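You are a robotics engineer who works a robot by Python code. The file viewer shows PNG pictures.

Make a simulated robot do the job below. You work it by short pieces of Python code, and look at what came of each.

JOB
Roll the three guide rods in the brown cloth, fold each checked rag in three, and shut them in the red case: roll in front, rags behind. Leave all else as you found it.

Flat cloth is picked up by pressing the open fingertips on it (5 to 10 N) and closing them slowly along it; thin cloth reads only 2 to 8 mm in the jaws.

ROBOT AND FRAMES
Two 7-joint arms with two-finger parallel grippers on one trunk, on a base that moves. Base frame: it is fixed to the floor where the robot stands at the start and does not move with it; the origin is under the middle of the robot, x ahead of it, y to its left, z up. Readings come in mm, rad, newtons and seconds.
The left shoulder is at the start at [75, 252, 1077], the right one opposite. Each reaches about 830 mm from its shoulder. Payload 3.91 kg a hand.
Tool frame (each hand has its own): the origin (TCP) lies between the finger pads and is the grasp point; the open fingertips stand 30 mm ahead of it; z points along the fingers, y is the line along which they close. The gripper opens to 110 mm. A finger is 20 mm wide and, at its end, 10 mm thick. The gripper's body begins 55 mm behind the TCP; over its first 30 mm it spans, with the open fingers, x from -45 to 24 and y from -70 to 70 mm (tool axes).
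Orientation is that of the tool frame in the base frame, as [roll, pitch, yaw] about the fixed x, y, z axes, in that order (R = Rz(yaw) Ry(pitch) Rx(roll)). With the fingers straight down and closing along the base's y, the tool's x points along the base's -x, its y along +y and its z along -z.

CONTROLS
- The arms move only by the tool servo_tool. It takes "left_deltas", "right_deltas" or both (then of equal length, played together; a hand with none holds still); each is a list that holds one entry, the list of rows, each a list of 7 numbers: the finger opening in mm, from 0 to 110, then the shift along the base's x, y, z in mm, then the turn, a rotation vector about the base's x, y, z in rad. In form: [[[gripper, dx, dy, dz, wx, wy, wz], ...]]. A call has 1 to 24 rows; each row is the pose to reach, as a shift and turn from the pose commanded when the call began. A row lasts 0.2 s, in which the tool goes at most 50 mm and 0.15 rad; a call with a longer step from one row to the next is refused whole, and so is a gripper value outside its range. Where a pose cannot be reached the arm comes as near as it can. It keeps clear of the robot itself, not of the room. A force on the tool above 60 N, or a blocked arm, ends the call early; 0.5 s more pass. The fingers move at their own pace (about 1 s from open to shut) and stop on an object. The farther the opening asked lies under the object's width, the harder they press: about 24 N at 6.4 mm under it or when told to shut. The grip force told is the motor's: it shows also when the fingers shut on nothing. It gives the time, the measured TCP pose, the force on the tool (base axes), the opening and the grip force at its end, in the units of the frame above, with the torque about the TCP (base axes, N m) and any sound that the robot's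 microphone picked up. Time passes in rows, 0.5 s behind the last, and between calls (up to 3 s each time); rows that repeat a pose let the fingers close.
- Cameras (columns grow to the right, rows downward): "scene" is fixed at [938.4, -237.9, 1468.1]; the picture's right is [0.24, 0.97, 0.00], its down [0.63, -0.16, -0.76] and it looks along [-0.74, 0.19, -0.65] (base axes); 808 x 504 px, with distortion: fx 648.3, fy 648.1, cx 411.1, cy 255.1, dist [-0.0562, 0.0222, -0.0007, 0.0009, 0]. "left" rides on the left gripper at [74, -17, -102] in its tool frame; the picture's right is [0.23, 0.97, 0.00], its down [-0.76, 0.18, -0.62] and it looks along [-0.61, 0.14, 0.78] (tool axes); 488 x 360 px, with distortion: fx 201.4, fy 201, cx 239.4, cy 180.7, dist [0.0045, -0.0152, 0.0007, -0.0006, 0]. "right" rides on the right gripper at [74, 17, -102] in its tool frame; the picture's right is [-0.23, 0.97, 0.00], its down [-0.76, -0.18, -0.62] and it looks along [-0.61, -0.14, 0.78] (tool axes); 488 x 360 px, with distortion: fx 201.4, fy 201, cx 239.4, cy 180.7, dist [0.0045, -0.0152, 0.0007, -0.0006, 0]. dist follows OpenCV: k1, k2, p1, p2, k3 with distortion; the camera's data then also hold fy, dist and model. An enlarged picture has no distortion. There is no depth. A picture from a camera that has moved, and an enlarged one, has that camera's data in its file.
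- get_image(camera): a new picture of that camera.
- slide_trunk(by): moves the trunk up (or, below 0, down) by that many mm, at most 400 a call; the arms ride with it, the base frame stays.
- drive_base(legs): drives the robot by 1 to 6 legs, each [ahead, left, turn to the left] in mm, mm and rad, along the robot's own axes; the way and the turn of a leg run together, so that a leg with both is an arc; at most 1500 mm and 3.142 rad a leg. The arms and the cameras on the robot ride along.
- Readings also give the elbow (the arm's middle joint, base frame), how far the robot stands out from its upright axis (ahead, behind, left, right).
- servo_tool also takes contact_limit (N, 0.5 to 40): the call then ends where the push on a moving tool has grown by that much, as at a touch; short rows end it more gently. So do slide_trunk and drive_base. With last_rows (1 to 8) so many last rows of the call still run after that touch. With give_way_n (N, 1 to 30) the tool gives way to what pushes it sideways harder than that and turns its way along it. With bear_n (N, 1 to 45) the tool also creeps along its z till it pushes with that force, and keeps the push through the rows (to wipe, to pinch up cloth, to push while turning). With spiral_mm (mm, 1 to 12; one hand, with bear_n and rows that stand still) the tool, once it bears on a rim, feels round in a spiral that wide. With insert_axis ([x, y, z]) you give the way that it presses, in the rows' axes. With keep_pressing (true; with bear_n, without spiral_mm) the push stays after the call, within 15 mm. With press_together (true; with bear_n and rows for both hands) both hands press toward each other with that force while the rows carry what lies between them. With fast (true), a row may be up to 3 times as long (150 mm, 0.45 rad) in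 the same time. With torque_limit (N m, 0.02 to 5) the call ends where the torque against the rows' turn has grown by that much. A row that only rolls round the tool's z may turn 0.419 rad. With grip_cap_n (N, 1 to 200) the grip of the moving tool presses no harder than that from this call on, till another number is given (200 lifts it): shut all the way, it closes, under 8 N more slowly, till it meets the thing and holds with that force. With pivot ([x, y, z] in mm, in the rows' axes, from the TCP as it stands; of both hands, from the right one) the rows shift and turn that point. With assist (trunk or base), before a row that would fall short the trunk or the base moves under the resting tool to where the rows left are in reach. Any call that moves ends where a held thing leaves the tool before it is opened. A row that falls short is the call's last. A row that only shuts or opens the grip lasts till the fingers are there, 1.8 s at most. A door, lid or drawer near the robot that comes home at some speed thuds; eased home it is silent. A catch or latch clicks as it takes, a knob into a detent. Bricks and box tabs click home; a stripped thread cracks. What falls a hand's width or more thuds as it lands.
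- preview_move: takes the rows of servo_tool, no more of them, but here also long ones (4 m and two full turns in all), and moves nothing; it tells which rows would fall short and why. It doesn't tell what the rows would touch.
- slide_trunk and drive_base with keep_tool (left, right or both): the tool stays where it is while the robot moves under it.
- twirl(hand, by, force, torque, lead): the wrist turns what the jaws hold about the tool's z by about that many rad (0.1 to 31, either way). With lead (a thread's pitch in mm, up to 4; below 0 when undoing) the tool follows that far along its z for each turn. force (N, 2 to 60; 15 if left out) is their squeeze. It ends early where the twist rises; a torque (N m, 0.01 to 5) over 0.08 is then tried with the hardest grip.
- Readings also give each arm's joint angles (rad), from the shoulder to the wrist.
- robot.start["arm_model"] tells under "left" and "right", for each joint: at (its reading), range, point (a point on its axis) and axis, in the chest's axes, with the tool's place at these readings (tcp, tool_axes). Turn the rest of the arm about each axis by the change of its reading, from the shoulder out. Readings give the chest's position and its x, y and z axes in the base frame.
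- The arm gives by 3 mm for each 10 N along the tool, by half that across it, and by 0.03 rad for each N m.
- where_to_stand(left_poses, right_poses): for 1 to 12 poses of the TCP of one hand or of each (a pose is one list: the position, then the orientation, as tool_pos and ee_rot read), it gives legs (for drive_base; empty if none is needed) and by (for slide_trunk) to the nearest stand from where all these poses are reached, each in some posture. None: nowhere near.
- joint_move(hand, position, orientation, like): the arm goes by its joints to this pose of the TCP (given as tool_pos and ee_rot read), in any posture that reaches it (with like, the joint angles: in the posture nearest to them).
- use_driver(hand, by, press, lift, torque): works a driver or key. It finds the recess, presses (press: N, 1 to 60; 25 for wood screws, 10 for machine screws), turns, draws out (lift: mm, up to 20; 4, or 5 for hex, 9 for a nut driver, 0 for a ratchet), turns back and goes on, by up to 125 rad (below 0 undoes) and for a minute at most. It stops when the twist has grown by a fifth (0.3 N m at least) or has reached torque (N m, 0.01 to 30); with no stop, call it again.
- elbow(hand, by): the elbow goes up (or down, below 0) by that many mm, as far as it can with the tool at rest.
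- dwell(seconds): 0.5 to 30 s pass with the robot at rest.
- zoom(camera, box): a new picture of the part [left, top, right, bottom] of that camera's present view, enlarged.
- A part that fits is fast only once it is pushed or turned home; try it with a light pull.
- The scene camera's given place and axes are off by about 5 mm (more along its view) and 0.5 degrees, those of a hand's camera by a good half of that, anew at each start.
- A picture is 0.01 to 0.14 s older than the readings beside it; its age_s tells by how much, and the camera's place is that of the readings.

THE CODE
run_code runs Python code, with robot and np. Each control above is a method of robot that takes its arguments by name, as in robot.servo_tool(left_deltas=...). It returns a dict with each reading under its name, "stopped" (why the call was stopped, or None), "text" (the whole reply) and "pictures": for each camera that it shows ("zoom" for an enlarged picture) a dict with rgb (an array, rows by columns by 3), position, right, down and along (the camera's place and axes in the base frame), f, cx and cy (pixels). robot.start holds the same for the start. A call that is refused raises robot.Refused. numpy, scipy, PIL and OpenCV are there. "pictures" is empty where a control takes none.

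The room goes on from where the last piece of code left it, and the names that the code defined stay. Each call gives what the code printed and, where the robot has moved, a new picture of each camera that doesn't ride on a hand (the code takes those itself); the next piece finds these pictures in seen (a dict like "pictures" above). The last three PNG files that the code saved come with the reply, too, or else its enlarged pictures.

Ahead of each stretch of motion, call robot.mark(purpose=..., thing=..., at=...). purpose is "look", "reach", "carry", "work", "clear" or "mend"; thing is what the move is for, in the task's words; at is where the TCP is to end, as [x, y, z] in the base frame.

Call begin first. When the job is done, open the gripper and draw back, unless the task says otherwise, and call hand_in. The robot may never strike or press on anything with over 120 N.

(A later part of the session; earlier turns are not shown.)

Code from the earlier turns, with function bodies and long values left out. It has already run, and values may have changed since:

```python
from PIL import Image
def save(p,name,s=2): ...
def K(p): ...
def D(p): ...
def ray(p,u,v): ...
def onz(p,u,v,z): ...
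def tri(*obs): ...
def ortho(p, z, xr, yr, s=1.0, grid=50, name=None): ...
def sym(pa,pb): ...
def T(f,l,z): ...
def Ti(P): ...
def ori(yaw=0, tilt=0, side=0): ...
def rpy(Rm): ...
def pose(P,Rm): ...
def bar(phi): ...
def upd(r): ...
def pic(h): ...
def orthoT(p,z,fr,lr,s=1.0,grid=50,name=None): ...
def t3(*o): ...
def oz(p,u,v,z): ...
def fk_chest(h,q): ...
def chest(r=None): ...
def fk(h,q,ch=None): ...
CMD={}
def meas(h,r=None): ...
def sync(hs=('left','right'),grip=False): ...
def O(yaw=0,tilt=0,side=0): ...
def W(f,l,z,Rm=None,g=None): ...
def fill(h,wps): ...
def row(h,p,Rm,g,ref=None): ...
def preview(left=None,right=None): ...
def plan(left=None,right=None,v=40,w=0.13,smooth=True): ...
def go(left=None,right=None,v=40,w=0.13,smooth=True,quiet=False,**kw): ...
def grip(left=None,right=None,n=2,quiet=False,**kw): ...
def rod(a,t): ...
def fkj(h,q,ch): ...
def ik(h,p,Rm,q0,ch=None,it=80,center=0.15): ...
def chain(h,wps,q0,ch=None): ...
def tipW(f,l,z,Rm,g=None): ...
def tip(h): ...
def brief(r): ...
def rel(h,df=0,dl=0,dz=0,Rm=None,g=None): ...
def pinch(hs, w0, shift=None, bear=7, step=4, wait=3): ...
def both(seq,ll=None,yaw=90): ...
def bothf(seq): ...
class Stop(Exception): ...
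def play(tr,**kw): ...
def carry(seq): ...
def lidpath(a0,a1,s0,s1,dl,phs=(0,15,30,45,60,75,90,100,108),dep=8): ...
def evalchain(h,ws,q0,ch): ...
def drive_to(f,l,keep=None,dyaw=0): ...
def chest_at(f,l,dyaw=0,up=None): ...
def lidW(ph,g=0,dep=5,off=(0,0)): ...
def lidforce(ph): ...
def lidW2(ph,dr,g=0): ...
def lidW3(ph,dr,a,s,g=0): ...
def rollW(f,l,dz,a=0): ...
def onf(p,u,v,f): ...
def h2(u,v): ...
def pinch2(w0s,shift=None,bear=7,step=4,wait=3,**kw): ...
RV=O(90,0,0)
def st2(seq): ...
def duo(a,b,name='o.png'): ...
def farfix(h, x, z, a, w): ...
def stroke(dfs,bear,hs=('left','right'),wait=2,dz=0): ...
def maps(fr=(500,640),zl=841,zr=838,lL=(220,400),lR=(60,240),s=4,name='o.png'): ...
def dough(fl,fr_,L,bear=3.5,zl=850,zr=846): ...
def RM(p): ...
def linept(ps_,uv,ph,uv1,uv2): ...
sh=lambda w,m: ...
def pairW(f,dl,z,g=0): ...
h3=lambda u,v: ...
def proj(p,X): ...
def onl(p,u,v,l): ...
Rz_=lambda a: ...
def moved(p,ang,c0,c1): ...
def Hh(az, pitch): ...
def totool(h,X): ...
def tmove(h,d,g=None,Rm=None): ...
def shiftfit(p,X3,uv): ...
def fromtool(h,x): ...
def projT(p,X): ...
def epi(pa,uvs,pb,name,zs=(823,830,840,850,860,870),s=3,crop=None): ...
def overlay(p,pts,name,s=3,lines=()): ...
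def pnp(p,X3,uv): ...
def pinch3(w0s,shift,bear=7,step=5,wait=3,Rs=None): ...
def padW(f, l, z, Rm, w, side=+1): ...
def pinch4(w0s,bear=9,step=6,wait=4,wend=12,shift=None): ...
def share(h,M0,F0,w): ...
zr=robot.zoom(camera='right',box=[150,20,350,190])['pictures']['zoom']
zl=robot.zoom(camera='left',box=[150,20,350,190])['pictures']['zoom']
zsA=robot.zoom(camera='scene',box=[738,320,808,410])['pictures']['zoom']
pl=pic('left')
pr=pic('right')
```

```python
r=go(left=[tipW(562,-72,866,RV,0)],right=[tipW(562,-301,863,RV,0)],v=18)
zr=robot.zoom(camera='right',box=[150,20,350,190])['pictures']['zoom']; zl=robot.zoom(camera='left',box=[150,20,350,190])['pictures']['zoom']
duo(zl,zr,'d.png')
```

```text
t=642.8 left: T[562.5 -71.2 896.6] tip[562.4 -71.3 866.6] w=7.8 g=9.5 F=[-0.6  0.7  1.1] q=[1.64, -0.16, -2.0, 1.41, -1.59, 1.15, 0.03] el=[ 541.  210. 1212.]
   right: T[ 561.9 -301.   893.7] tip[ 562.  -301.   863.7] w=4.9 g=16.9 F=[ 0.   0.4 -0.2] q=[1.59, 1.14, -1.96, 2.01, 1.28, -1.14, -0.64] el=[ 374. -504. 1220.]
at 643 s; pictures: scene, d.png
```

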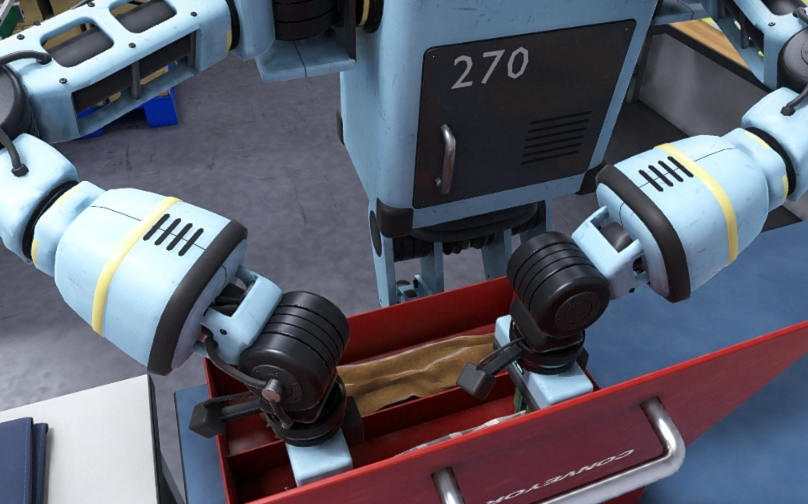

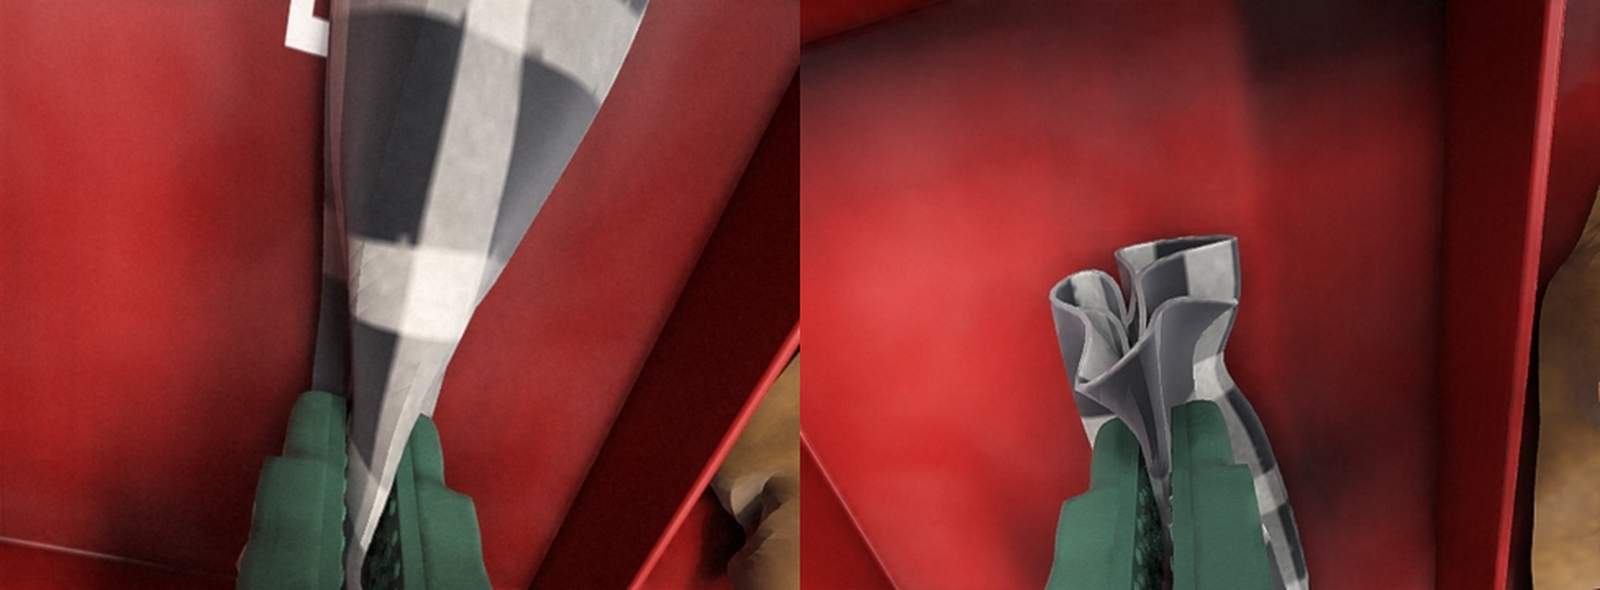

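```python
r=go(left=[tipW(576,-72,856,RV,0),tipW(586,-72,841,O(90,1.5,0),0)],right=[tipW(576,-301,853,RV,0),tipW(586,-301,838,O(90,0.3,0),0)],v=7,quiet=True)
print('free M',Ti(r['left_moment']).round(3),Ti(r['right_moment']).round(3)); brief(r)
zr=robot.zoom(camera='right',box=[150,20,350,190])['pictures']['zoom']; zl=robot.zoom(camera='left',box=[150,20,350,190])['pictures']['zoom']
duo(zl,zr,'d.png')
```

```text
free M [-0.089 -0.081  0.02 ] [-0.076  0.038  0.01 ]
t=644.6 left: T[585.6 -70.9 870.8] tip[586.4 -70.9 840.8] w=7.8 g=10.3 F=[-0.9  0.8  2.7] q=[1.58, -0.18, -2.03, 1.29, -1.62, 1.12, -0.04] el=[ 536.  203. 1195.]
   right: T[ 586.6 -300.1  869. ] tip[ 586.7 -300.1  839. ] w=4.9 g=16.7 F=[-0.1  0.7  0.7] q=[1.57, 1.06, -1.99, 1.88, 1.3, -1.07, -0.67] el=[ 397. -489. 1212.]
at 645 s; pictures: scene, d.png
```

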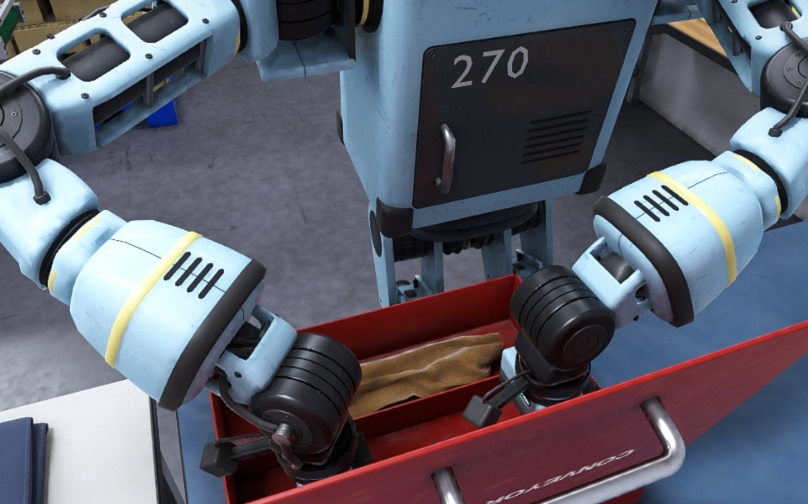

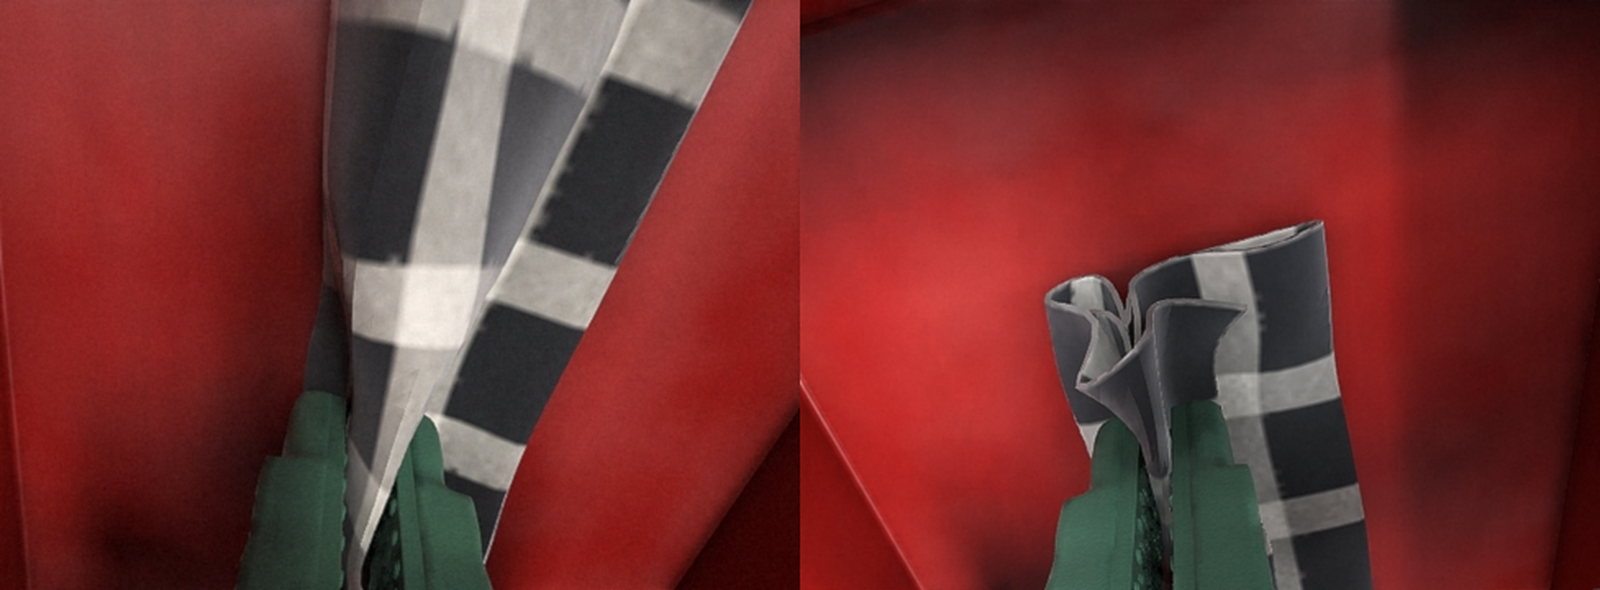

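```python
robot.mark(purpose='work',thing='folded black rag (smooth flat in the RAGS bay)',at=T(586,-72,866).tolist())
wsp=[0,0,0,0,14,21,28,35,42,49,56,63,69,69]
tr={'left':[tipW(586,-71.5,839,O(90,1.5,0),float(w)) for w in wsp],'right':[tipW(586,-300.5,836,O(90,0.3,0),float(w)) for w in wsp]}
r=play(tr,bear_n=6); brief(r)
zr=robot.zoom(camera='right',box=[110,20,390,210])['pictures']['zoom']; zl=robot.zoom(camera='left',box=[110,20,390,210])['pictures']['zoom']
duo(zl,zr,'d.png')
```

```text
t=648.1 left: T[586.8 -70.4 861.3] tip[587.6 -70.5 831.3] w=68.3 g=0.0 F=[2.8 1.3 6.8] q=[1.56, -0.18, -2.04, 1.27, -1.63, 1.11, -0.05] el=[ 535.  202. 1189.]
   right: T[ 587.9 -299.8  857.4] tip[ 588.1 -299.8  827.4] w=68.6 g=0.0 F=[2.3 0.6 4.9] q=[1.54, 1.04, -1.99, 1.85, 1.29, -1.05, -0.68] el=[ 399. -488. 1207.]
at 648 s; pictures: scene, d.png
```

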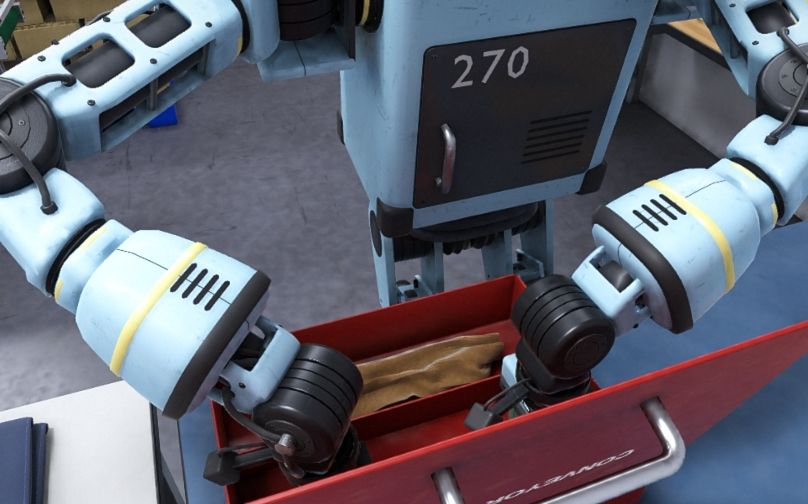

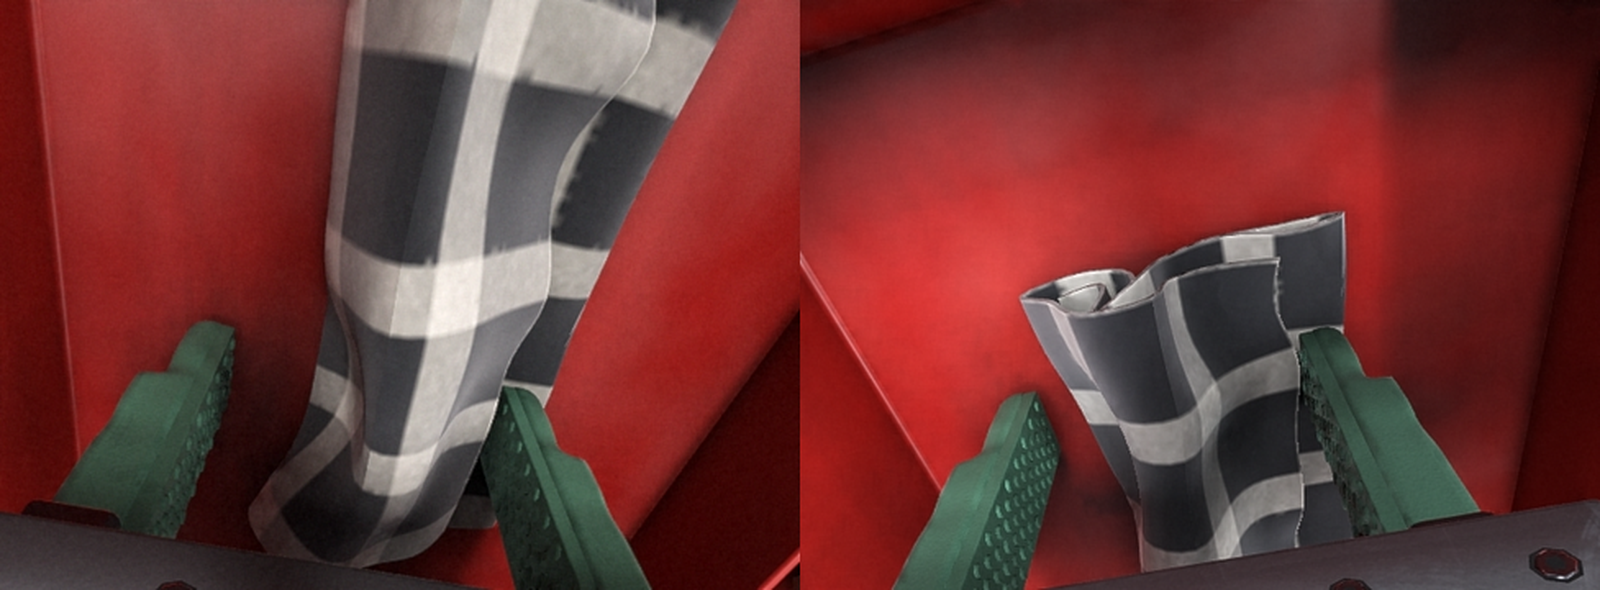

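```python
robot.mark(purpose='mend',thing='standing pleat in the black rag',at=T(575,-72,862).tolist())
zrA,zlA=zr,zl
r=go(left=[tipW(587,-71,850,O(90,1.5,0),68),tipW(578,-71,872,O(90,1.5,0),48)],right=[tipW(587,-300,846,O(90,0.3,0),68),tipW(578,-300,868,O(90,0.3,0),48)],v=12)
zrB=robot.zoom(camera='right',box=[140,20,360,190])['pictures']['zoom']; zlB=robot.zoom(camera='left',box=[140,20,360,190])['pictures']['zoom']
save(zrB,'zr.png',3); save(zlB,'zl.png',3)
pl=pic('left'); pr=pic('right')
a=orthoT(pr,830,(500,640),(-360,-210),4,grid=10); b=orthoT(pl,834,(500,640),(-150,0),4,grid=10)
Image.fromarray(np.hstack([b,a])).save('o.png')
```

```text
t=649.4 left: T[576.2 -71.2 900.4] tip[577.1 -71.3 870.4] w=48.3 g=0.1 F=[-0.9  0.6  1. ] q=[1.64, -0.16, -1.99, 1.39, -1.61, 1.15, 0.01] el=[ 540.  209. 1215.]
   right: T[ 576.5 -299.8  896.2] tip[ 576.8 -299.7  866.2] w=47.5 g=0.1 F=[ 0.1  0.3 -0.1] q=[1.6, 1.12, -1.96, 1.96, 1.31, -1.13, -0.66] el=[ 383. -500. 1221.]
at 649 s; pictures: scene, zr.png, zl.png, o.png
```

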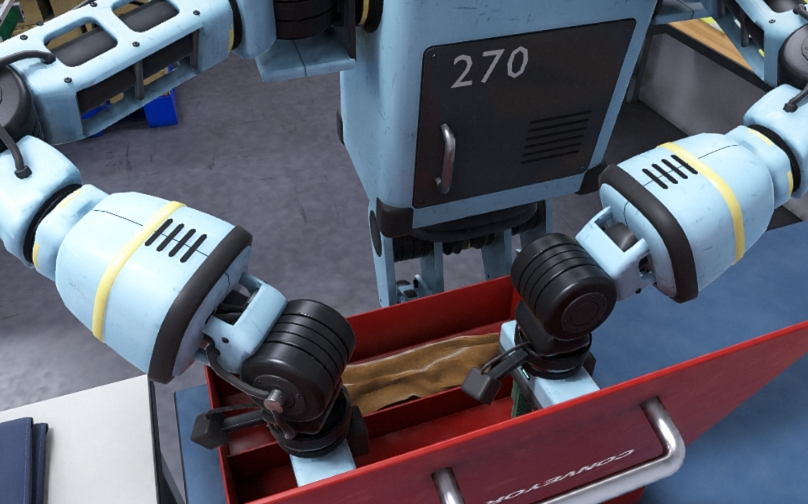

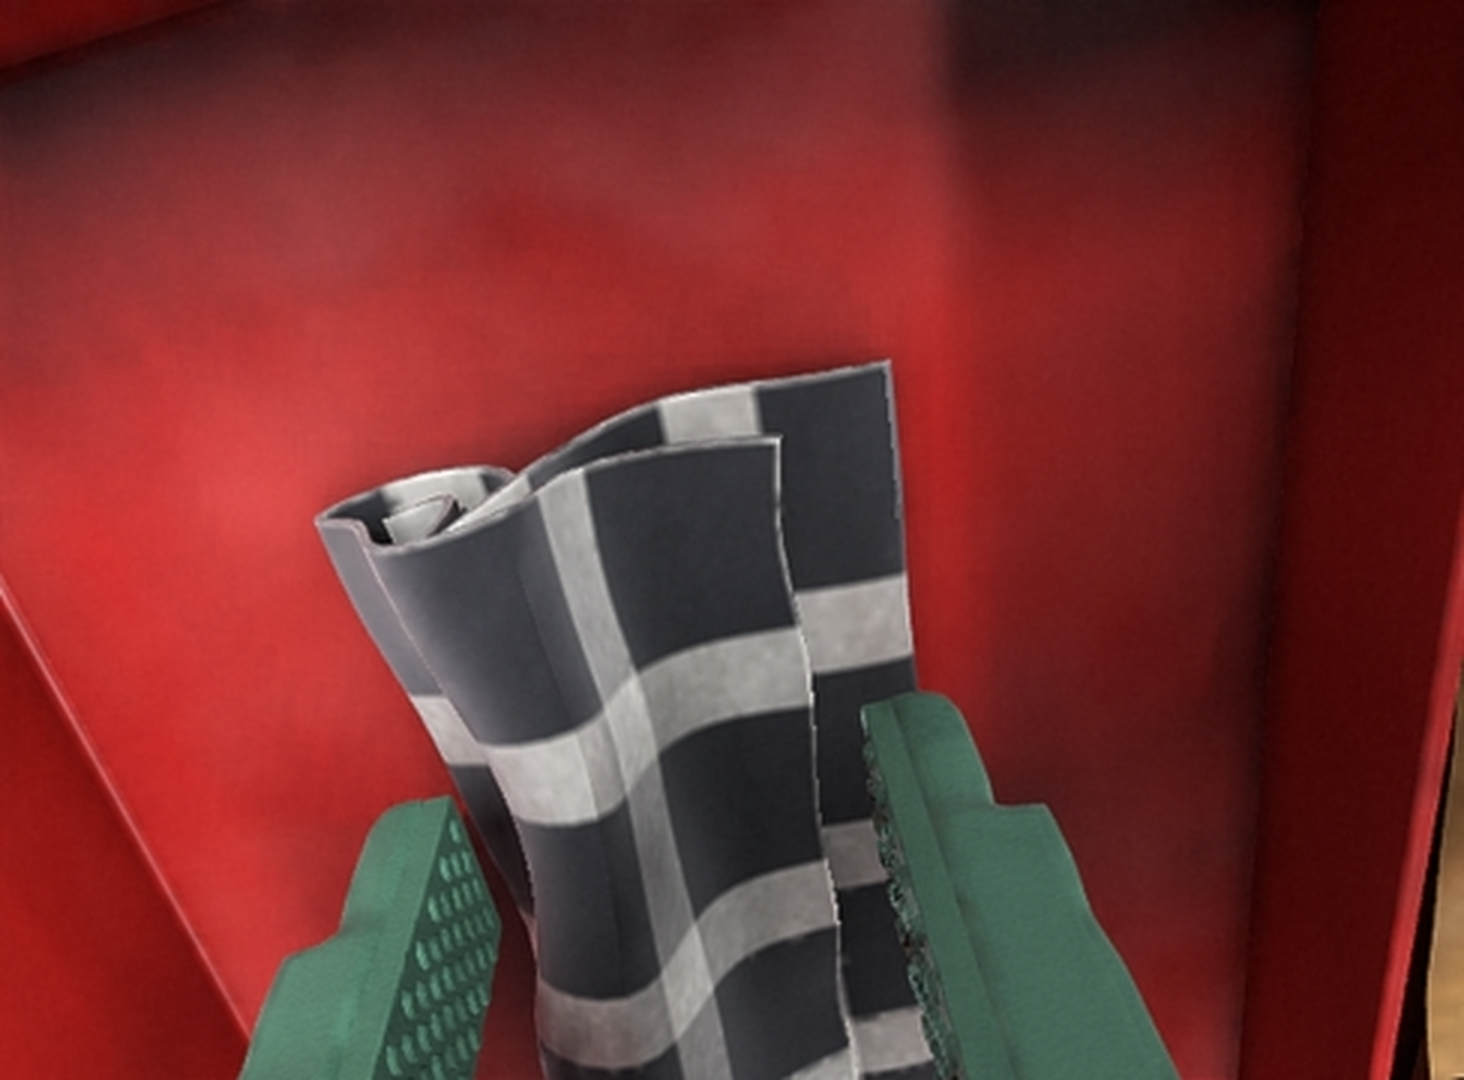

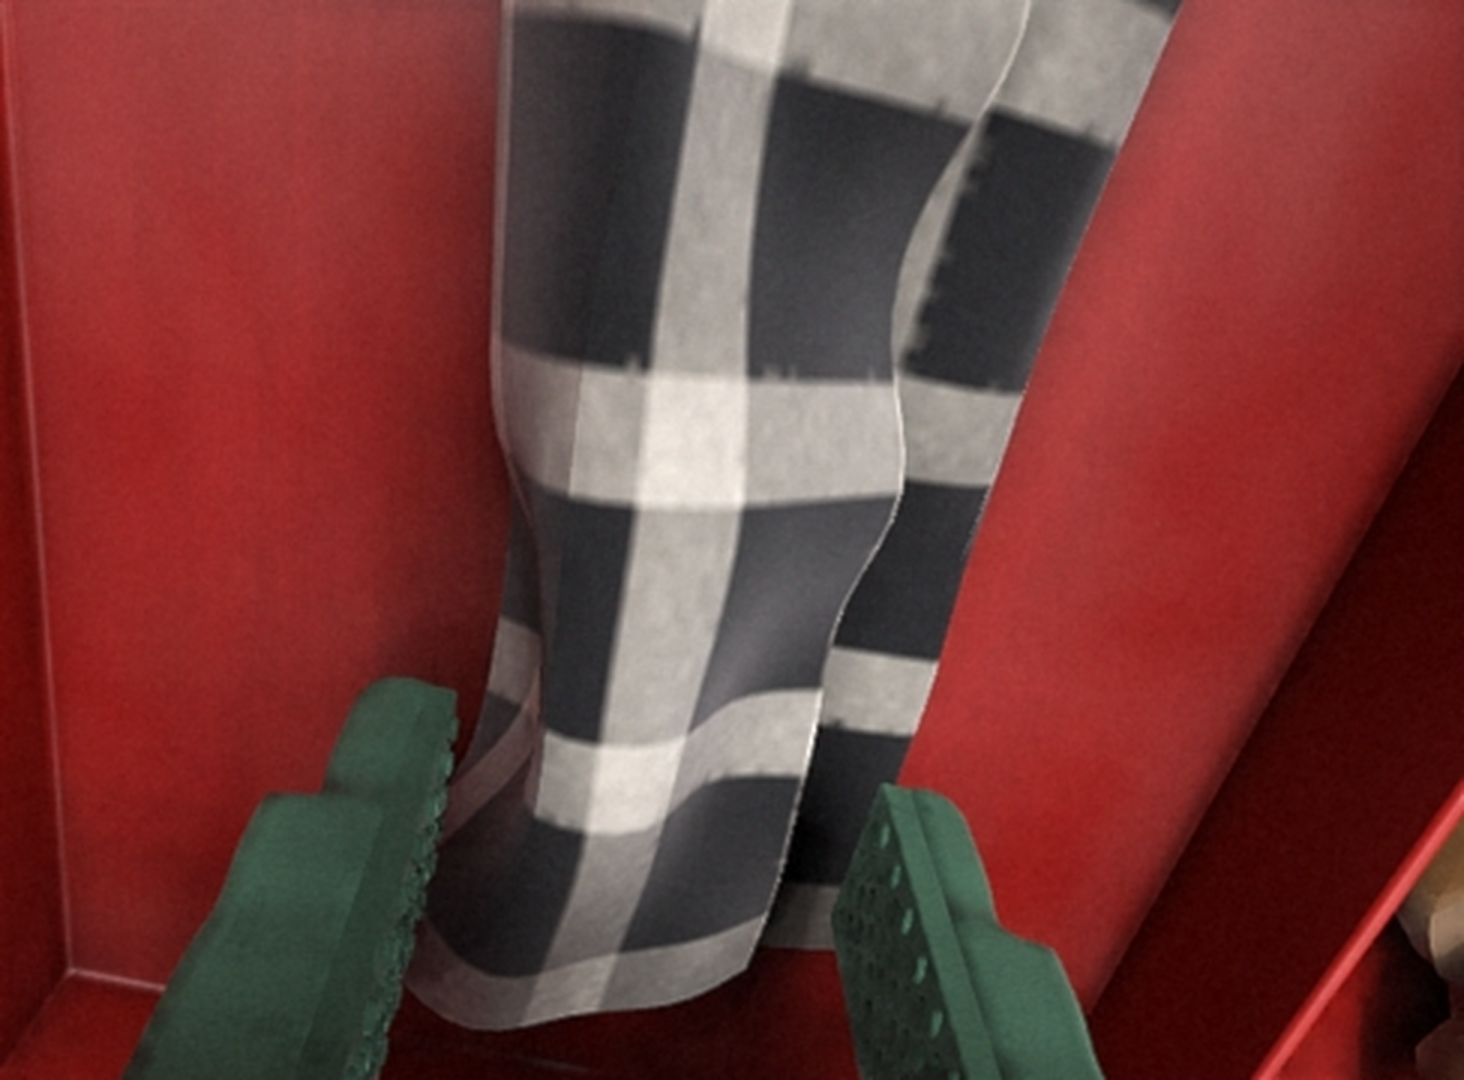

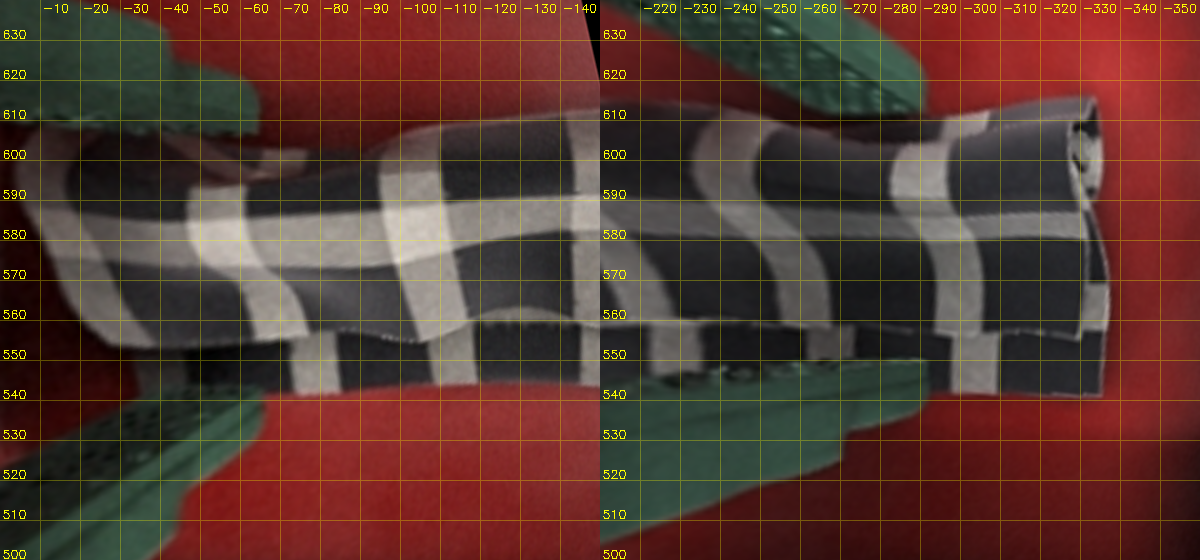

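```python
def nearW(f,l,z,t,w): return padW(f,l,z,O(90,t,0),w,side=-1)
r=go(left=[nearW(561,-70,852,12,48),nearW(561,-70,835,13,48)],right=[nearW(563,-303,848,12,52),nearW(563,-303,831,13,52)],v=[14,8],quiet=True)
tr={'left':[nearW(561,-70,z,t,w) for z,t,w in [(834,13,48),(834,13,48),(834,13,48),(834,15,42),(834,17,36),(834,19,31),(833.5,14,31),(833,9,31),(833,5.5,31),(833,5.5,31),(833,5.5,31)]],
    'right':[nearW(563,-303,z,t,w) for z,t,w in [(830,13,52),(830,13,52),(830,13,52),(830,15,46),(830,17,41),(830,18,36),(829.5,13,36),(829,8,36),(829,4,36),(829,4,36),(829,4,36)]]}
r=play(tr,bear_n=6,keep_pressing=True); brief(r)
share('left',-0.085,(-0.9,0.6,1.0),31); share('right',0.03,(0.1,0.3,-0.1),36)
zr=robot.zoom(camera='right',box=[140,20,360,190])['pictures']['zoom']; zl=robot.zoom(camera='left',box=[140,20,360,190])['pictures']['zoom']
duo(zl,zr,'d.png')
```

```text
t=653.5 left: T[572.2 -70.2 863. ] tip[575.2 -70.3 833.1] w=31.3 g=0.6 F=[-0.7  0.4  3.6] q=[1.58, -0.18, -2.05, 1.38, -1.74, 1.1, 0.1] el=[ 536.  204. 1193.]
   right: T[ 577.9 -303.   859. ] tip[ 579.9 -303.1  829.1] w=36.2 g=0.1 F=[ 0.9 -0.3  4.1] q=[1.51, 1.1, -1.96, 1.93, 1.18, -1.03, -0.61] el=[ 384. -497. 1205.]
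left Fz 2.6 rf 10.4 far share 0.77
right Fz 4.2 rf -16.7 far share 0.12
at 654 s; pictures: scene, d.png
```

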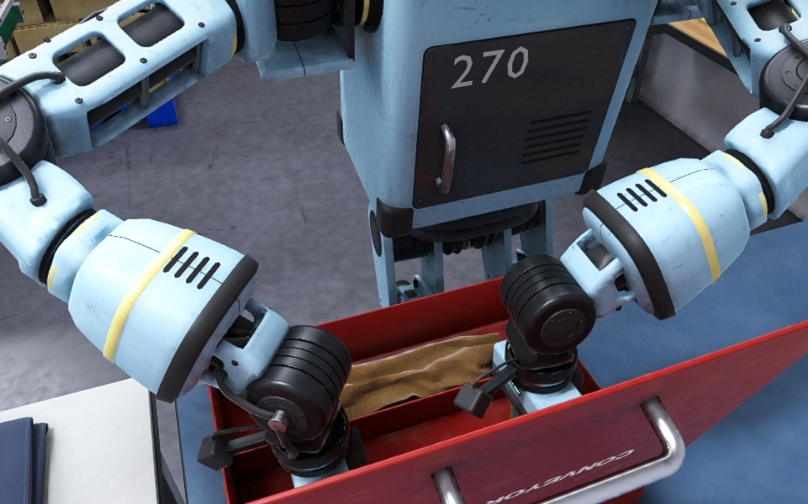

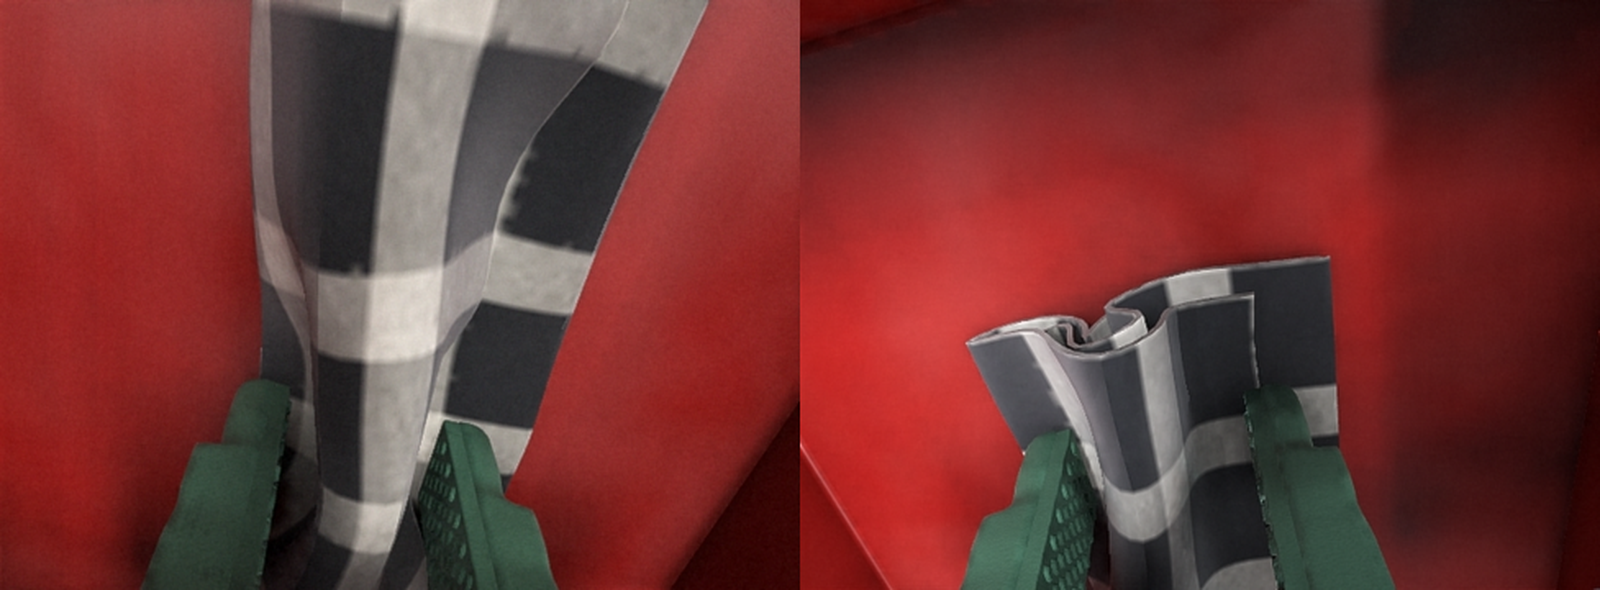

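```python
fl=[31,31,31,37,43,49,55,61,67,73,76]; fr_=[36,36,36,41,46,51,56,61,66,70,73]
tr={'left':[tipW(576,-70.2,833.2,O(90,1.0+np.degrees(3.3/(w+8)),0),float(w)) for w in fl],
    'right':[tipW(580,-303,828.8,O(90,0.5+np.degrees(1.7/(w+8)),0),float(w)) for w in fr_]}
r=play(tr,bear_n=7); brief(r)
share('left',-0.085,(-0.9,0.6,1.0),76); share('right',0.03,(0.1,0.3,-0.1),73)
zr=robot.zoom(camera='right',box=[110,20,390,210])['pictures']['zoom']; zl=robot.zoom(camera='left',box=[110,20,390,210])['pictures']['zoom']
duo(zl,zr,'d.png')
```

```text
t=655.9 left: T[575.  -70.3 862.5] tip[576.7 -70.2 832.5] w=75.3 g=0.1 F=[1.4 0.2 4.1] q=[1.57, -0.18, -2.03, 1.34, -1.7, 1.12, 0.03] el=[ 535.  204. 1189.]
   right: T[ 580.  -302.6  858. ] tip[ 580.8 -302.7  828. ] w=72.6 g=0.1 F=[1.9 0.1 5.3] q=[1.52, 1.08, -1.96, 1.89, 1.24, -1.05, -0.65] el=[ 389. -494. 1204.]
left Fz 3.1 rf -29.8 far share 0.15
right Fz 5.4 rf -34.8 far share 0.07
at 656 s; pictures: scene, d.png
```

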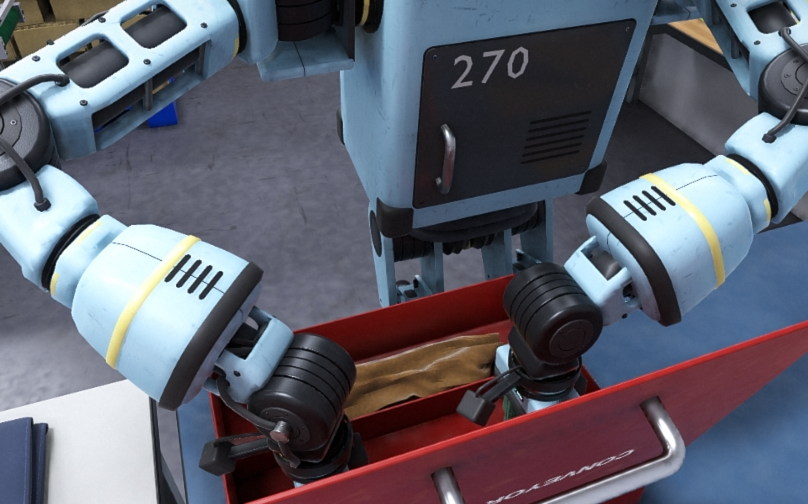

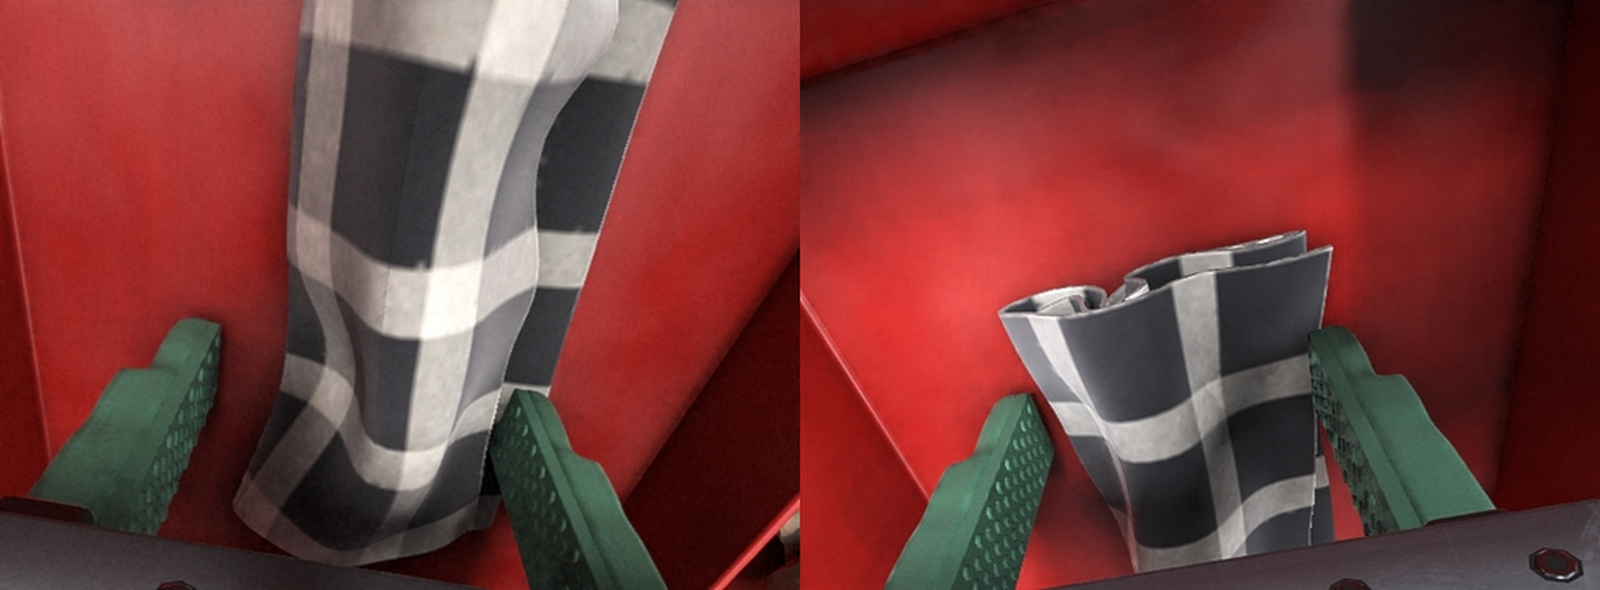

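```python
robot.mark(purpose='mend',thing='pleat in the black rag (re-take it by the corners)',at=T(535,-42,865).tolist())
r=go(left=[tipW(576,-69,860,O(90,3,0),75),tipW(560,-48,895,O(90,6,0),34)],right=[tipW(580,-304,856,O(90,2,0),72),tipW(560,-322,892,O(90,6,0),34)],v=[12,16],quiet=True)
zrA=robot.zoom(camera='right',box=[150,40,350,190])['pictures']['zoom']; zlA=robot.zoom(camera='left',box=[150,40,350,190])['pictures']['zoom']
r=drive_to(105,40,keep='both')
save(zrA,'zr.png',3); save(zlA,'zl.png',3)
```

```text
base [102.  39.] 0.094 stopped: None
t=661.1 left: T[554.3 -48.6 924.5] tip[557.4 -48.6 894.7] w=34.0 g=0.0 F=[-0.8  0.6  1.2] q=[1.66, -0.1, -1.95, 1.23, -1.61, 1.18, -0.2] el=[ 440.  224. 1222.]
   right: T[ 552.6 -323.2  919.2] tip[ 555.7 -323.2  889.4] w=34.0 g=0.1 F=[ 0.2  0.2 -0.2] q=[1.61, 1.04, -1.86, 1.73, 1.37, -1.12, -0.82] el=[ 298. -488. 1224.]
at 661 s; pictures: scene, zr.png, zl.png
```

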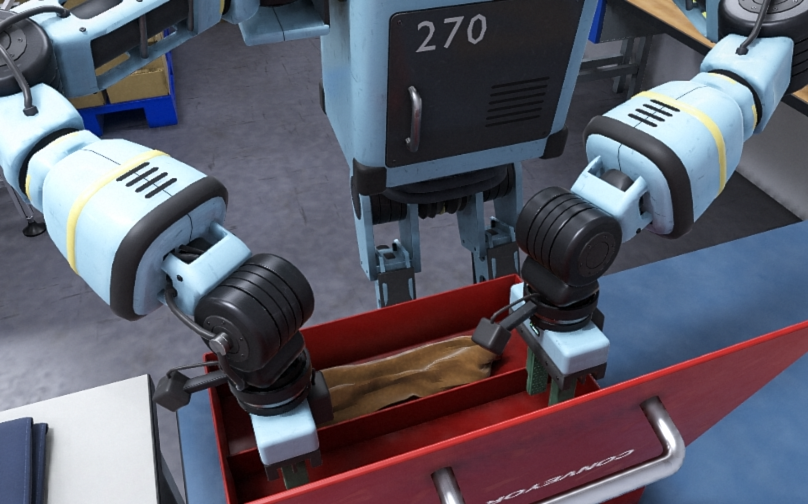

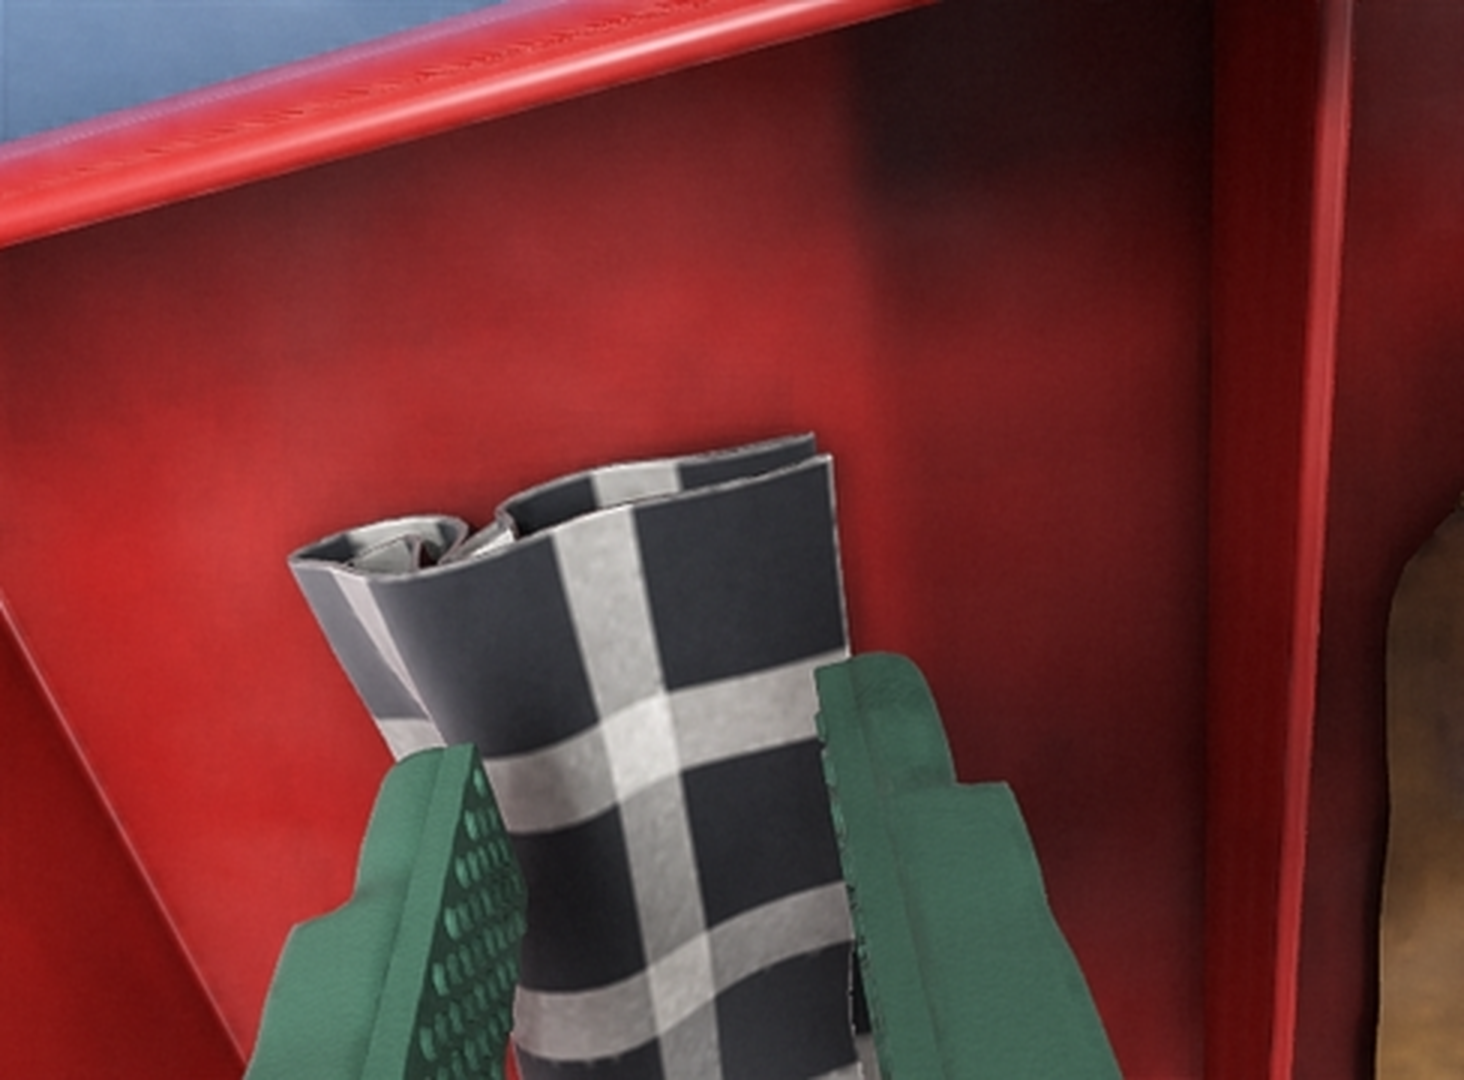

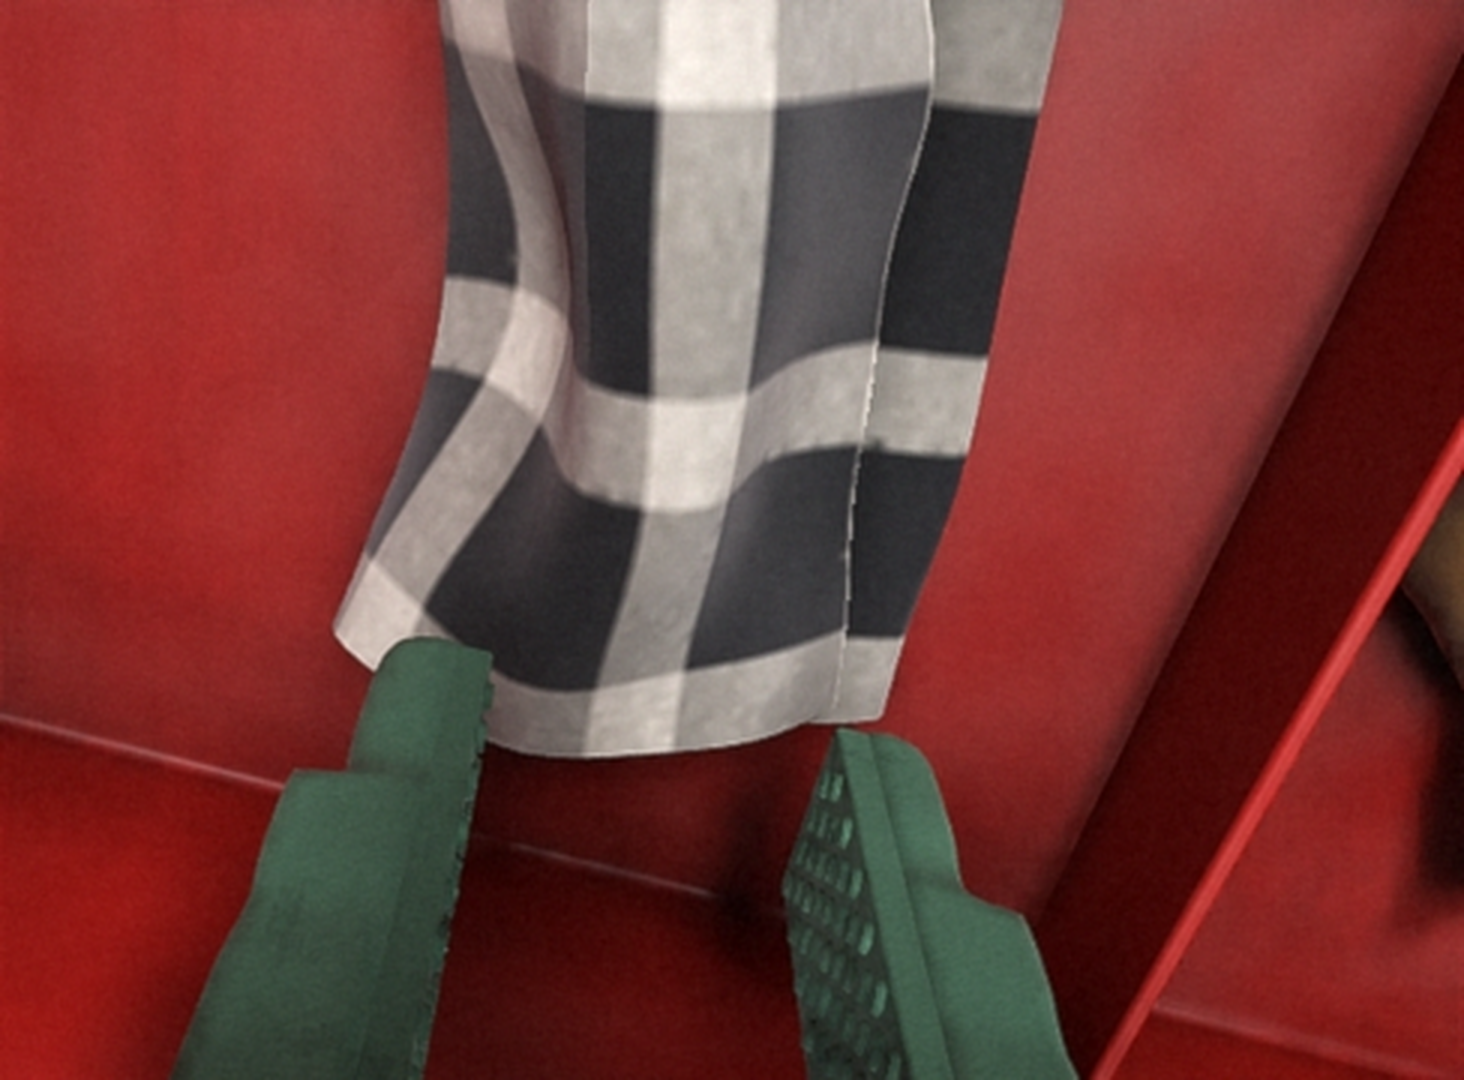

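```python
zrA=robot.zoom(camera='right',box=[150,40,350,190])['pictures']['zoom']; zlA=robot.zoom(camera='left',box=[150,40,350,190])['pictures']['zoom']
R25=O(90,25,0)
preview(left=[tipW(538,-46,878,R25,30),tipW(555,-42,838,R25,30)],right=[tipW(535,-323,875,R25,30),tipW(550,-323,835,R25,30)])
r=go(left=[tipW(538,-46,878,R25,30)],right=[tipW(535,-323,875,R25,30)],v=15,w=0.1)
zrB=robot.zoom(camera='right',box=[150,40,350,190])['pictures']['zoom']; zlB=robot.zoom(camera='left',box=[150,40,350,190])['pictures']['zoom']
def pair(a,b,name):
    Image.fromarray(np.hstack([a['rgb'],b['rgb']]).astype(np.uint8)).resize((1952,720),Image.LANCZOS).save(name)
pair(zrA,zrB,'zr.png'); pair(zlA,zlB,'zl.png')
```

```text
every row is in reach
t=662.3 left: T[524.7 -46.7 905.2] tip[537.4 -46.8 878. ] w=30.0 g=0.1 F=[-0.6  0.5  1.2] q=[1.72, -0.13, -2.11, 1.53, -2.05, 1.12, 0.33] el=[ 440.  219. 1236.]
   right: T[ 521.9 -323.2  901.8] tip[ 534.6 -323.2  874.6] w=30.0 g=0.0 F=[ 0.5 -0.4 -0.3] q=[1.49, 1.21, -1.88, 2.01, 0.81, -0.9, -0.46] el=[ 245. -517. 1212.]
at 662 s; pictures: scene, zr.png, zl.png
```

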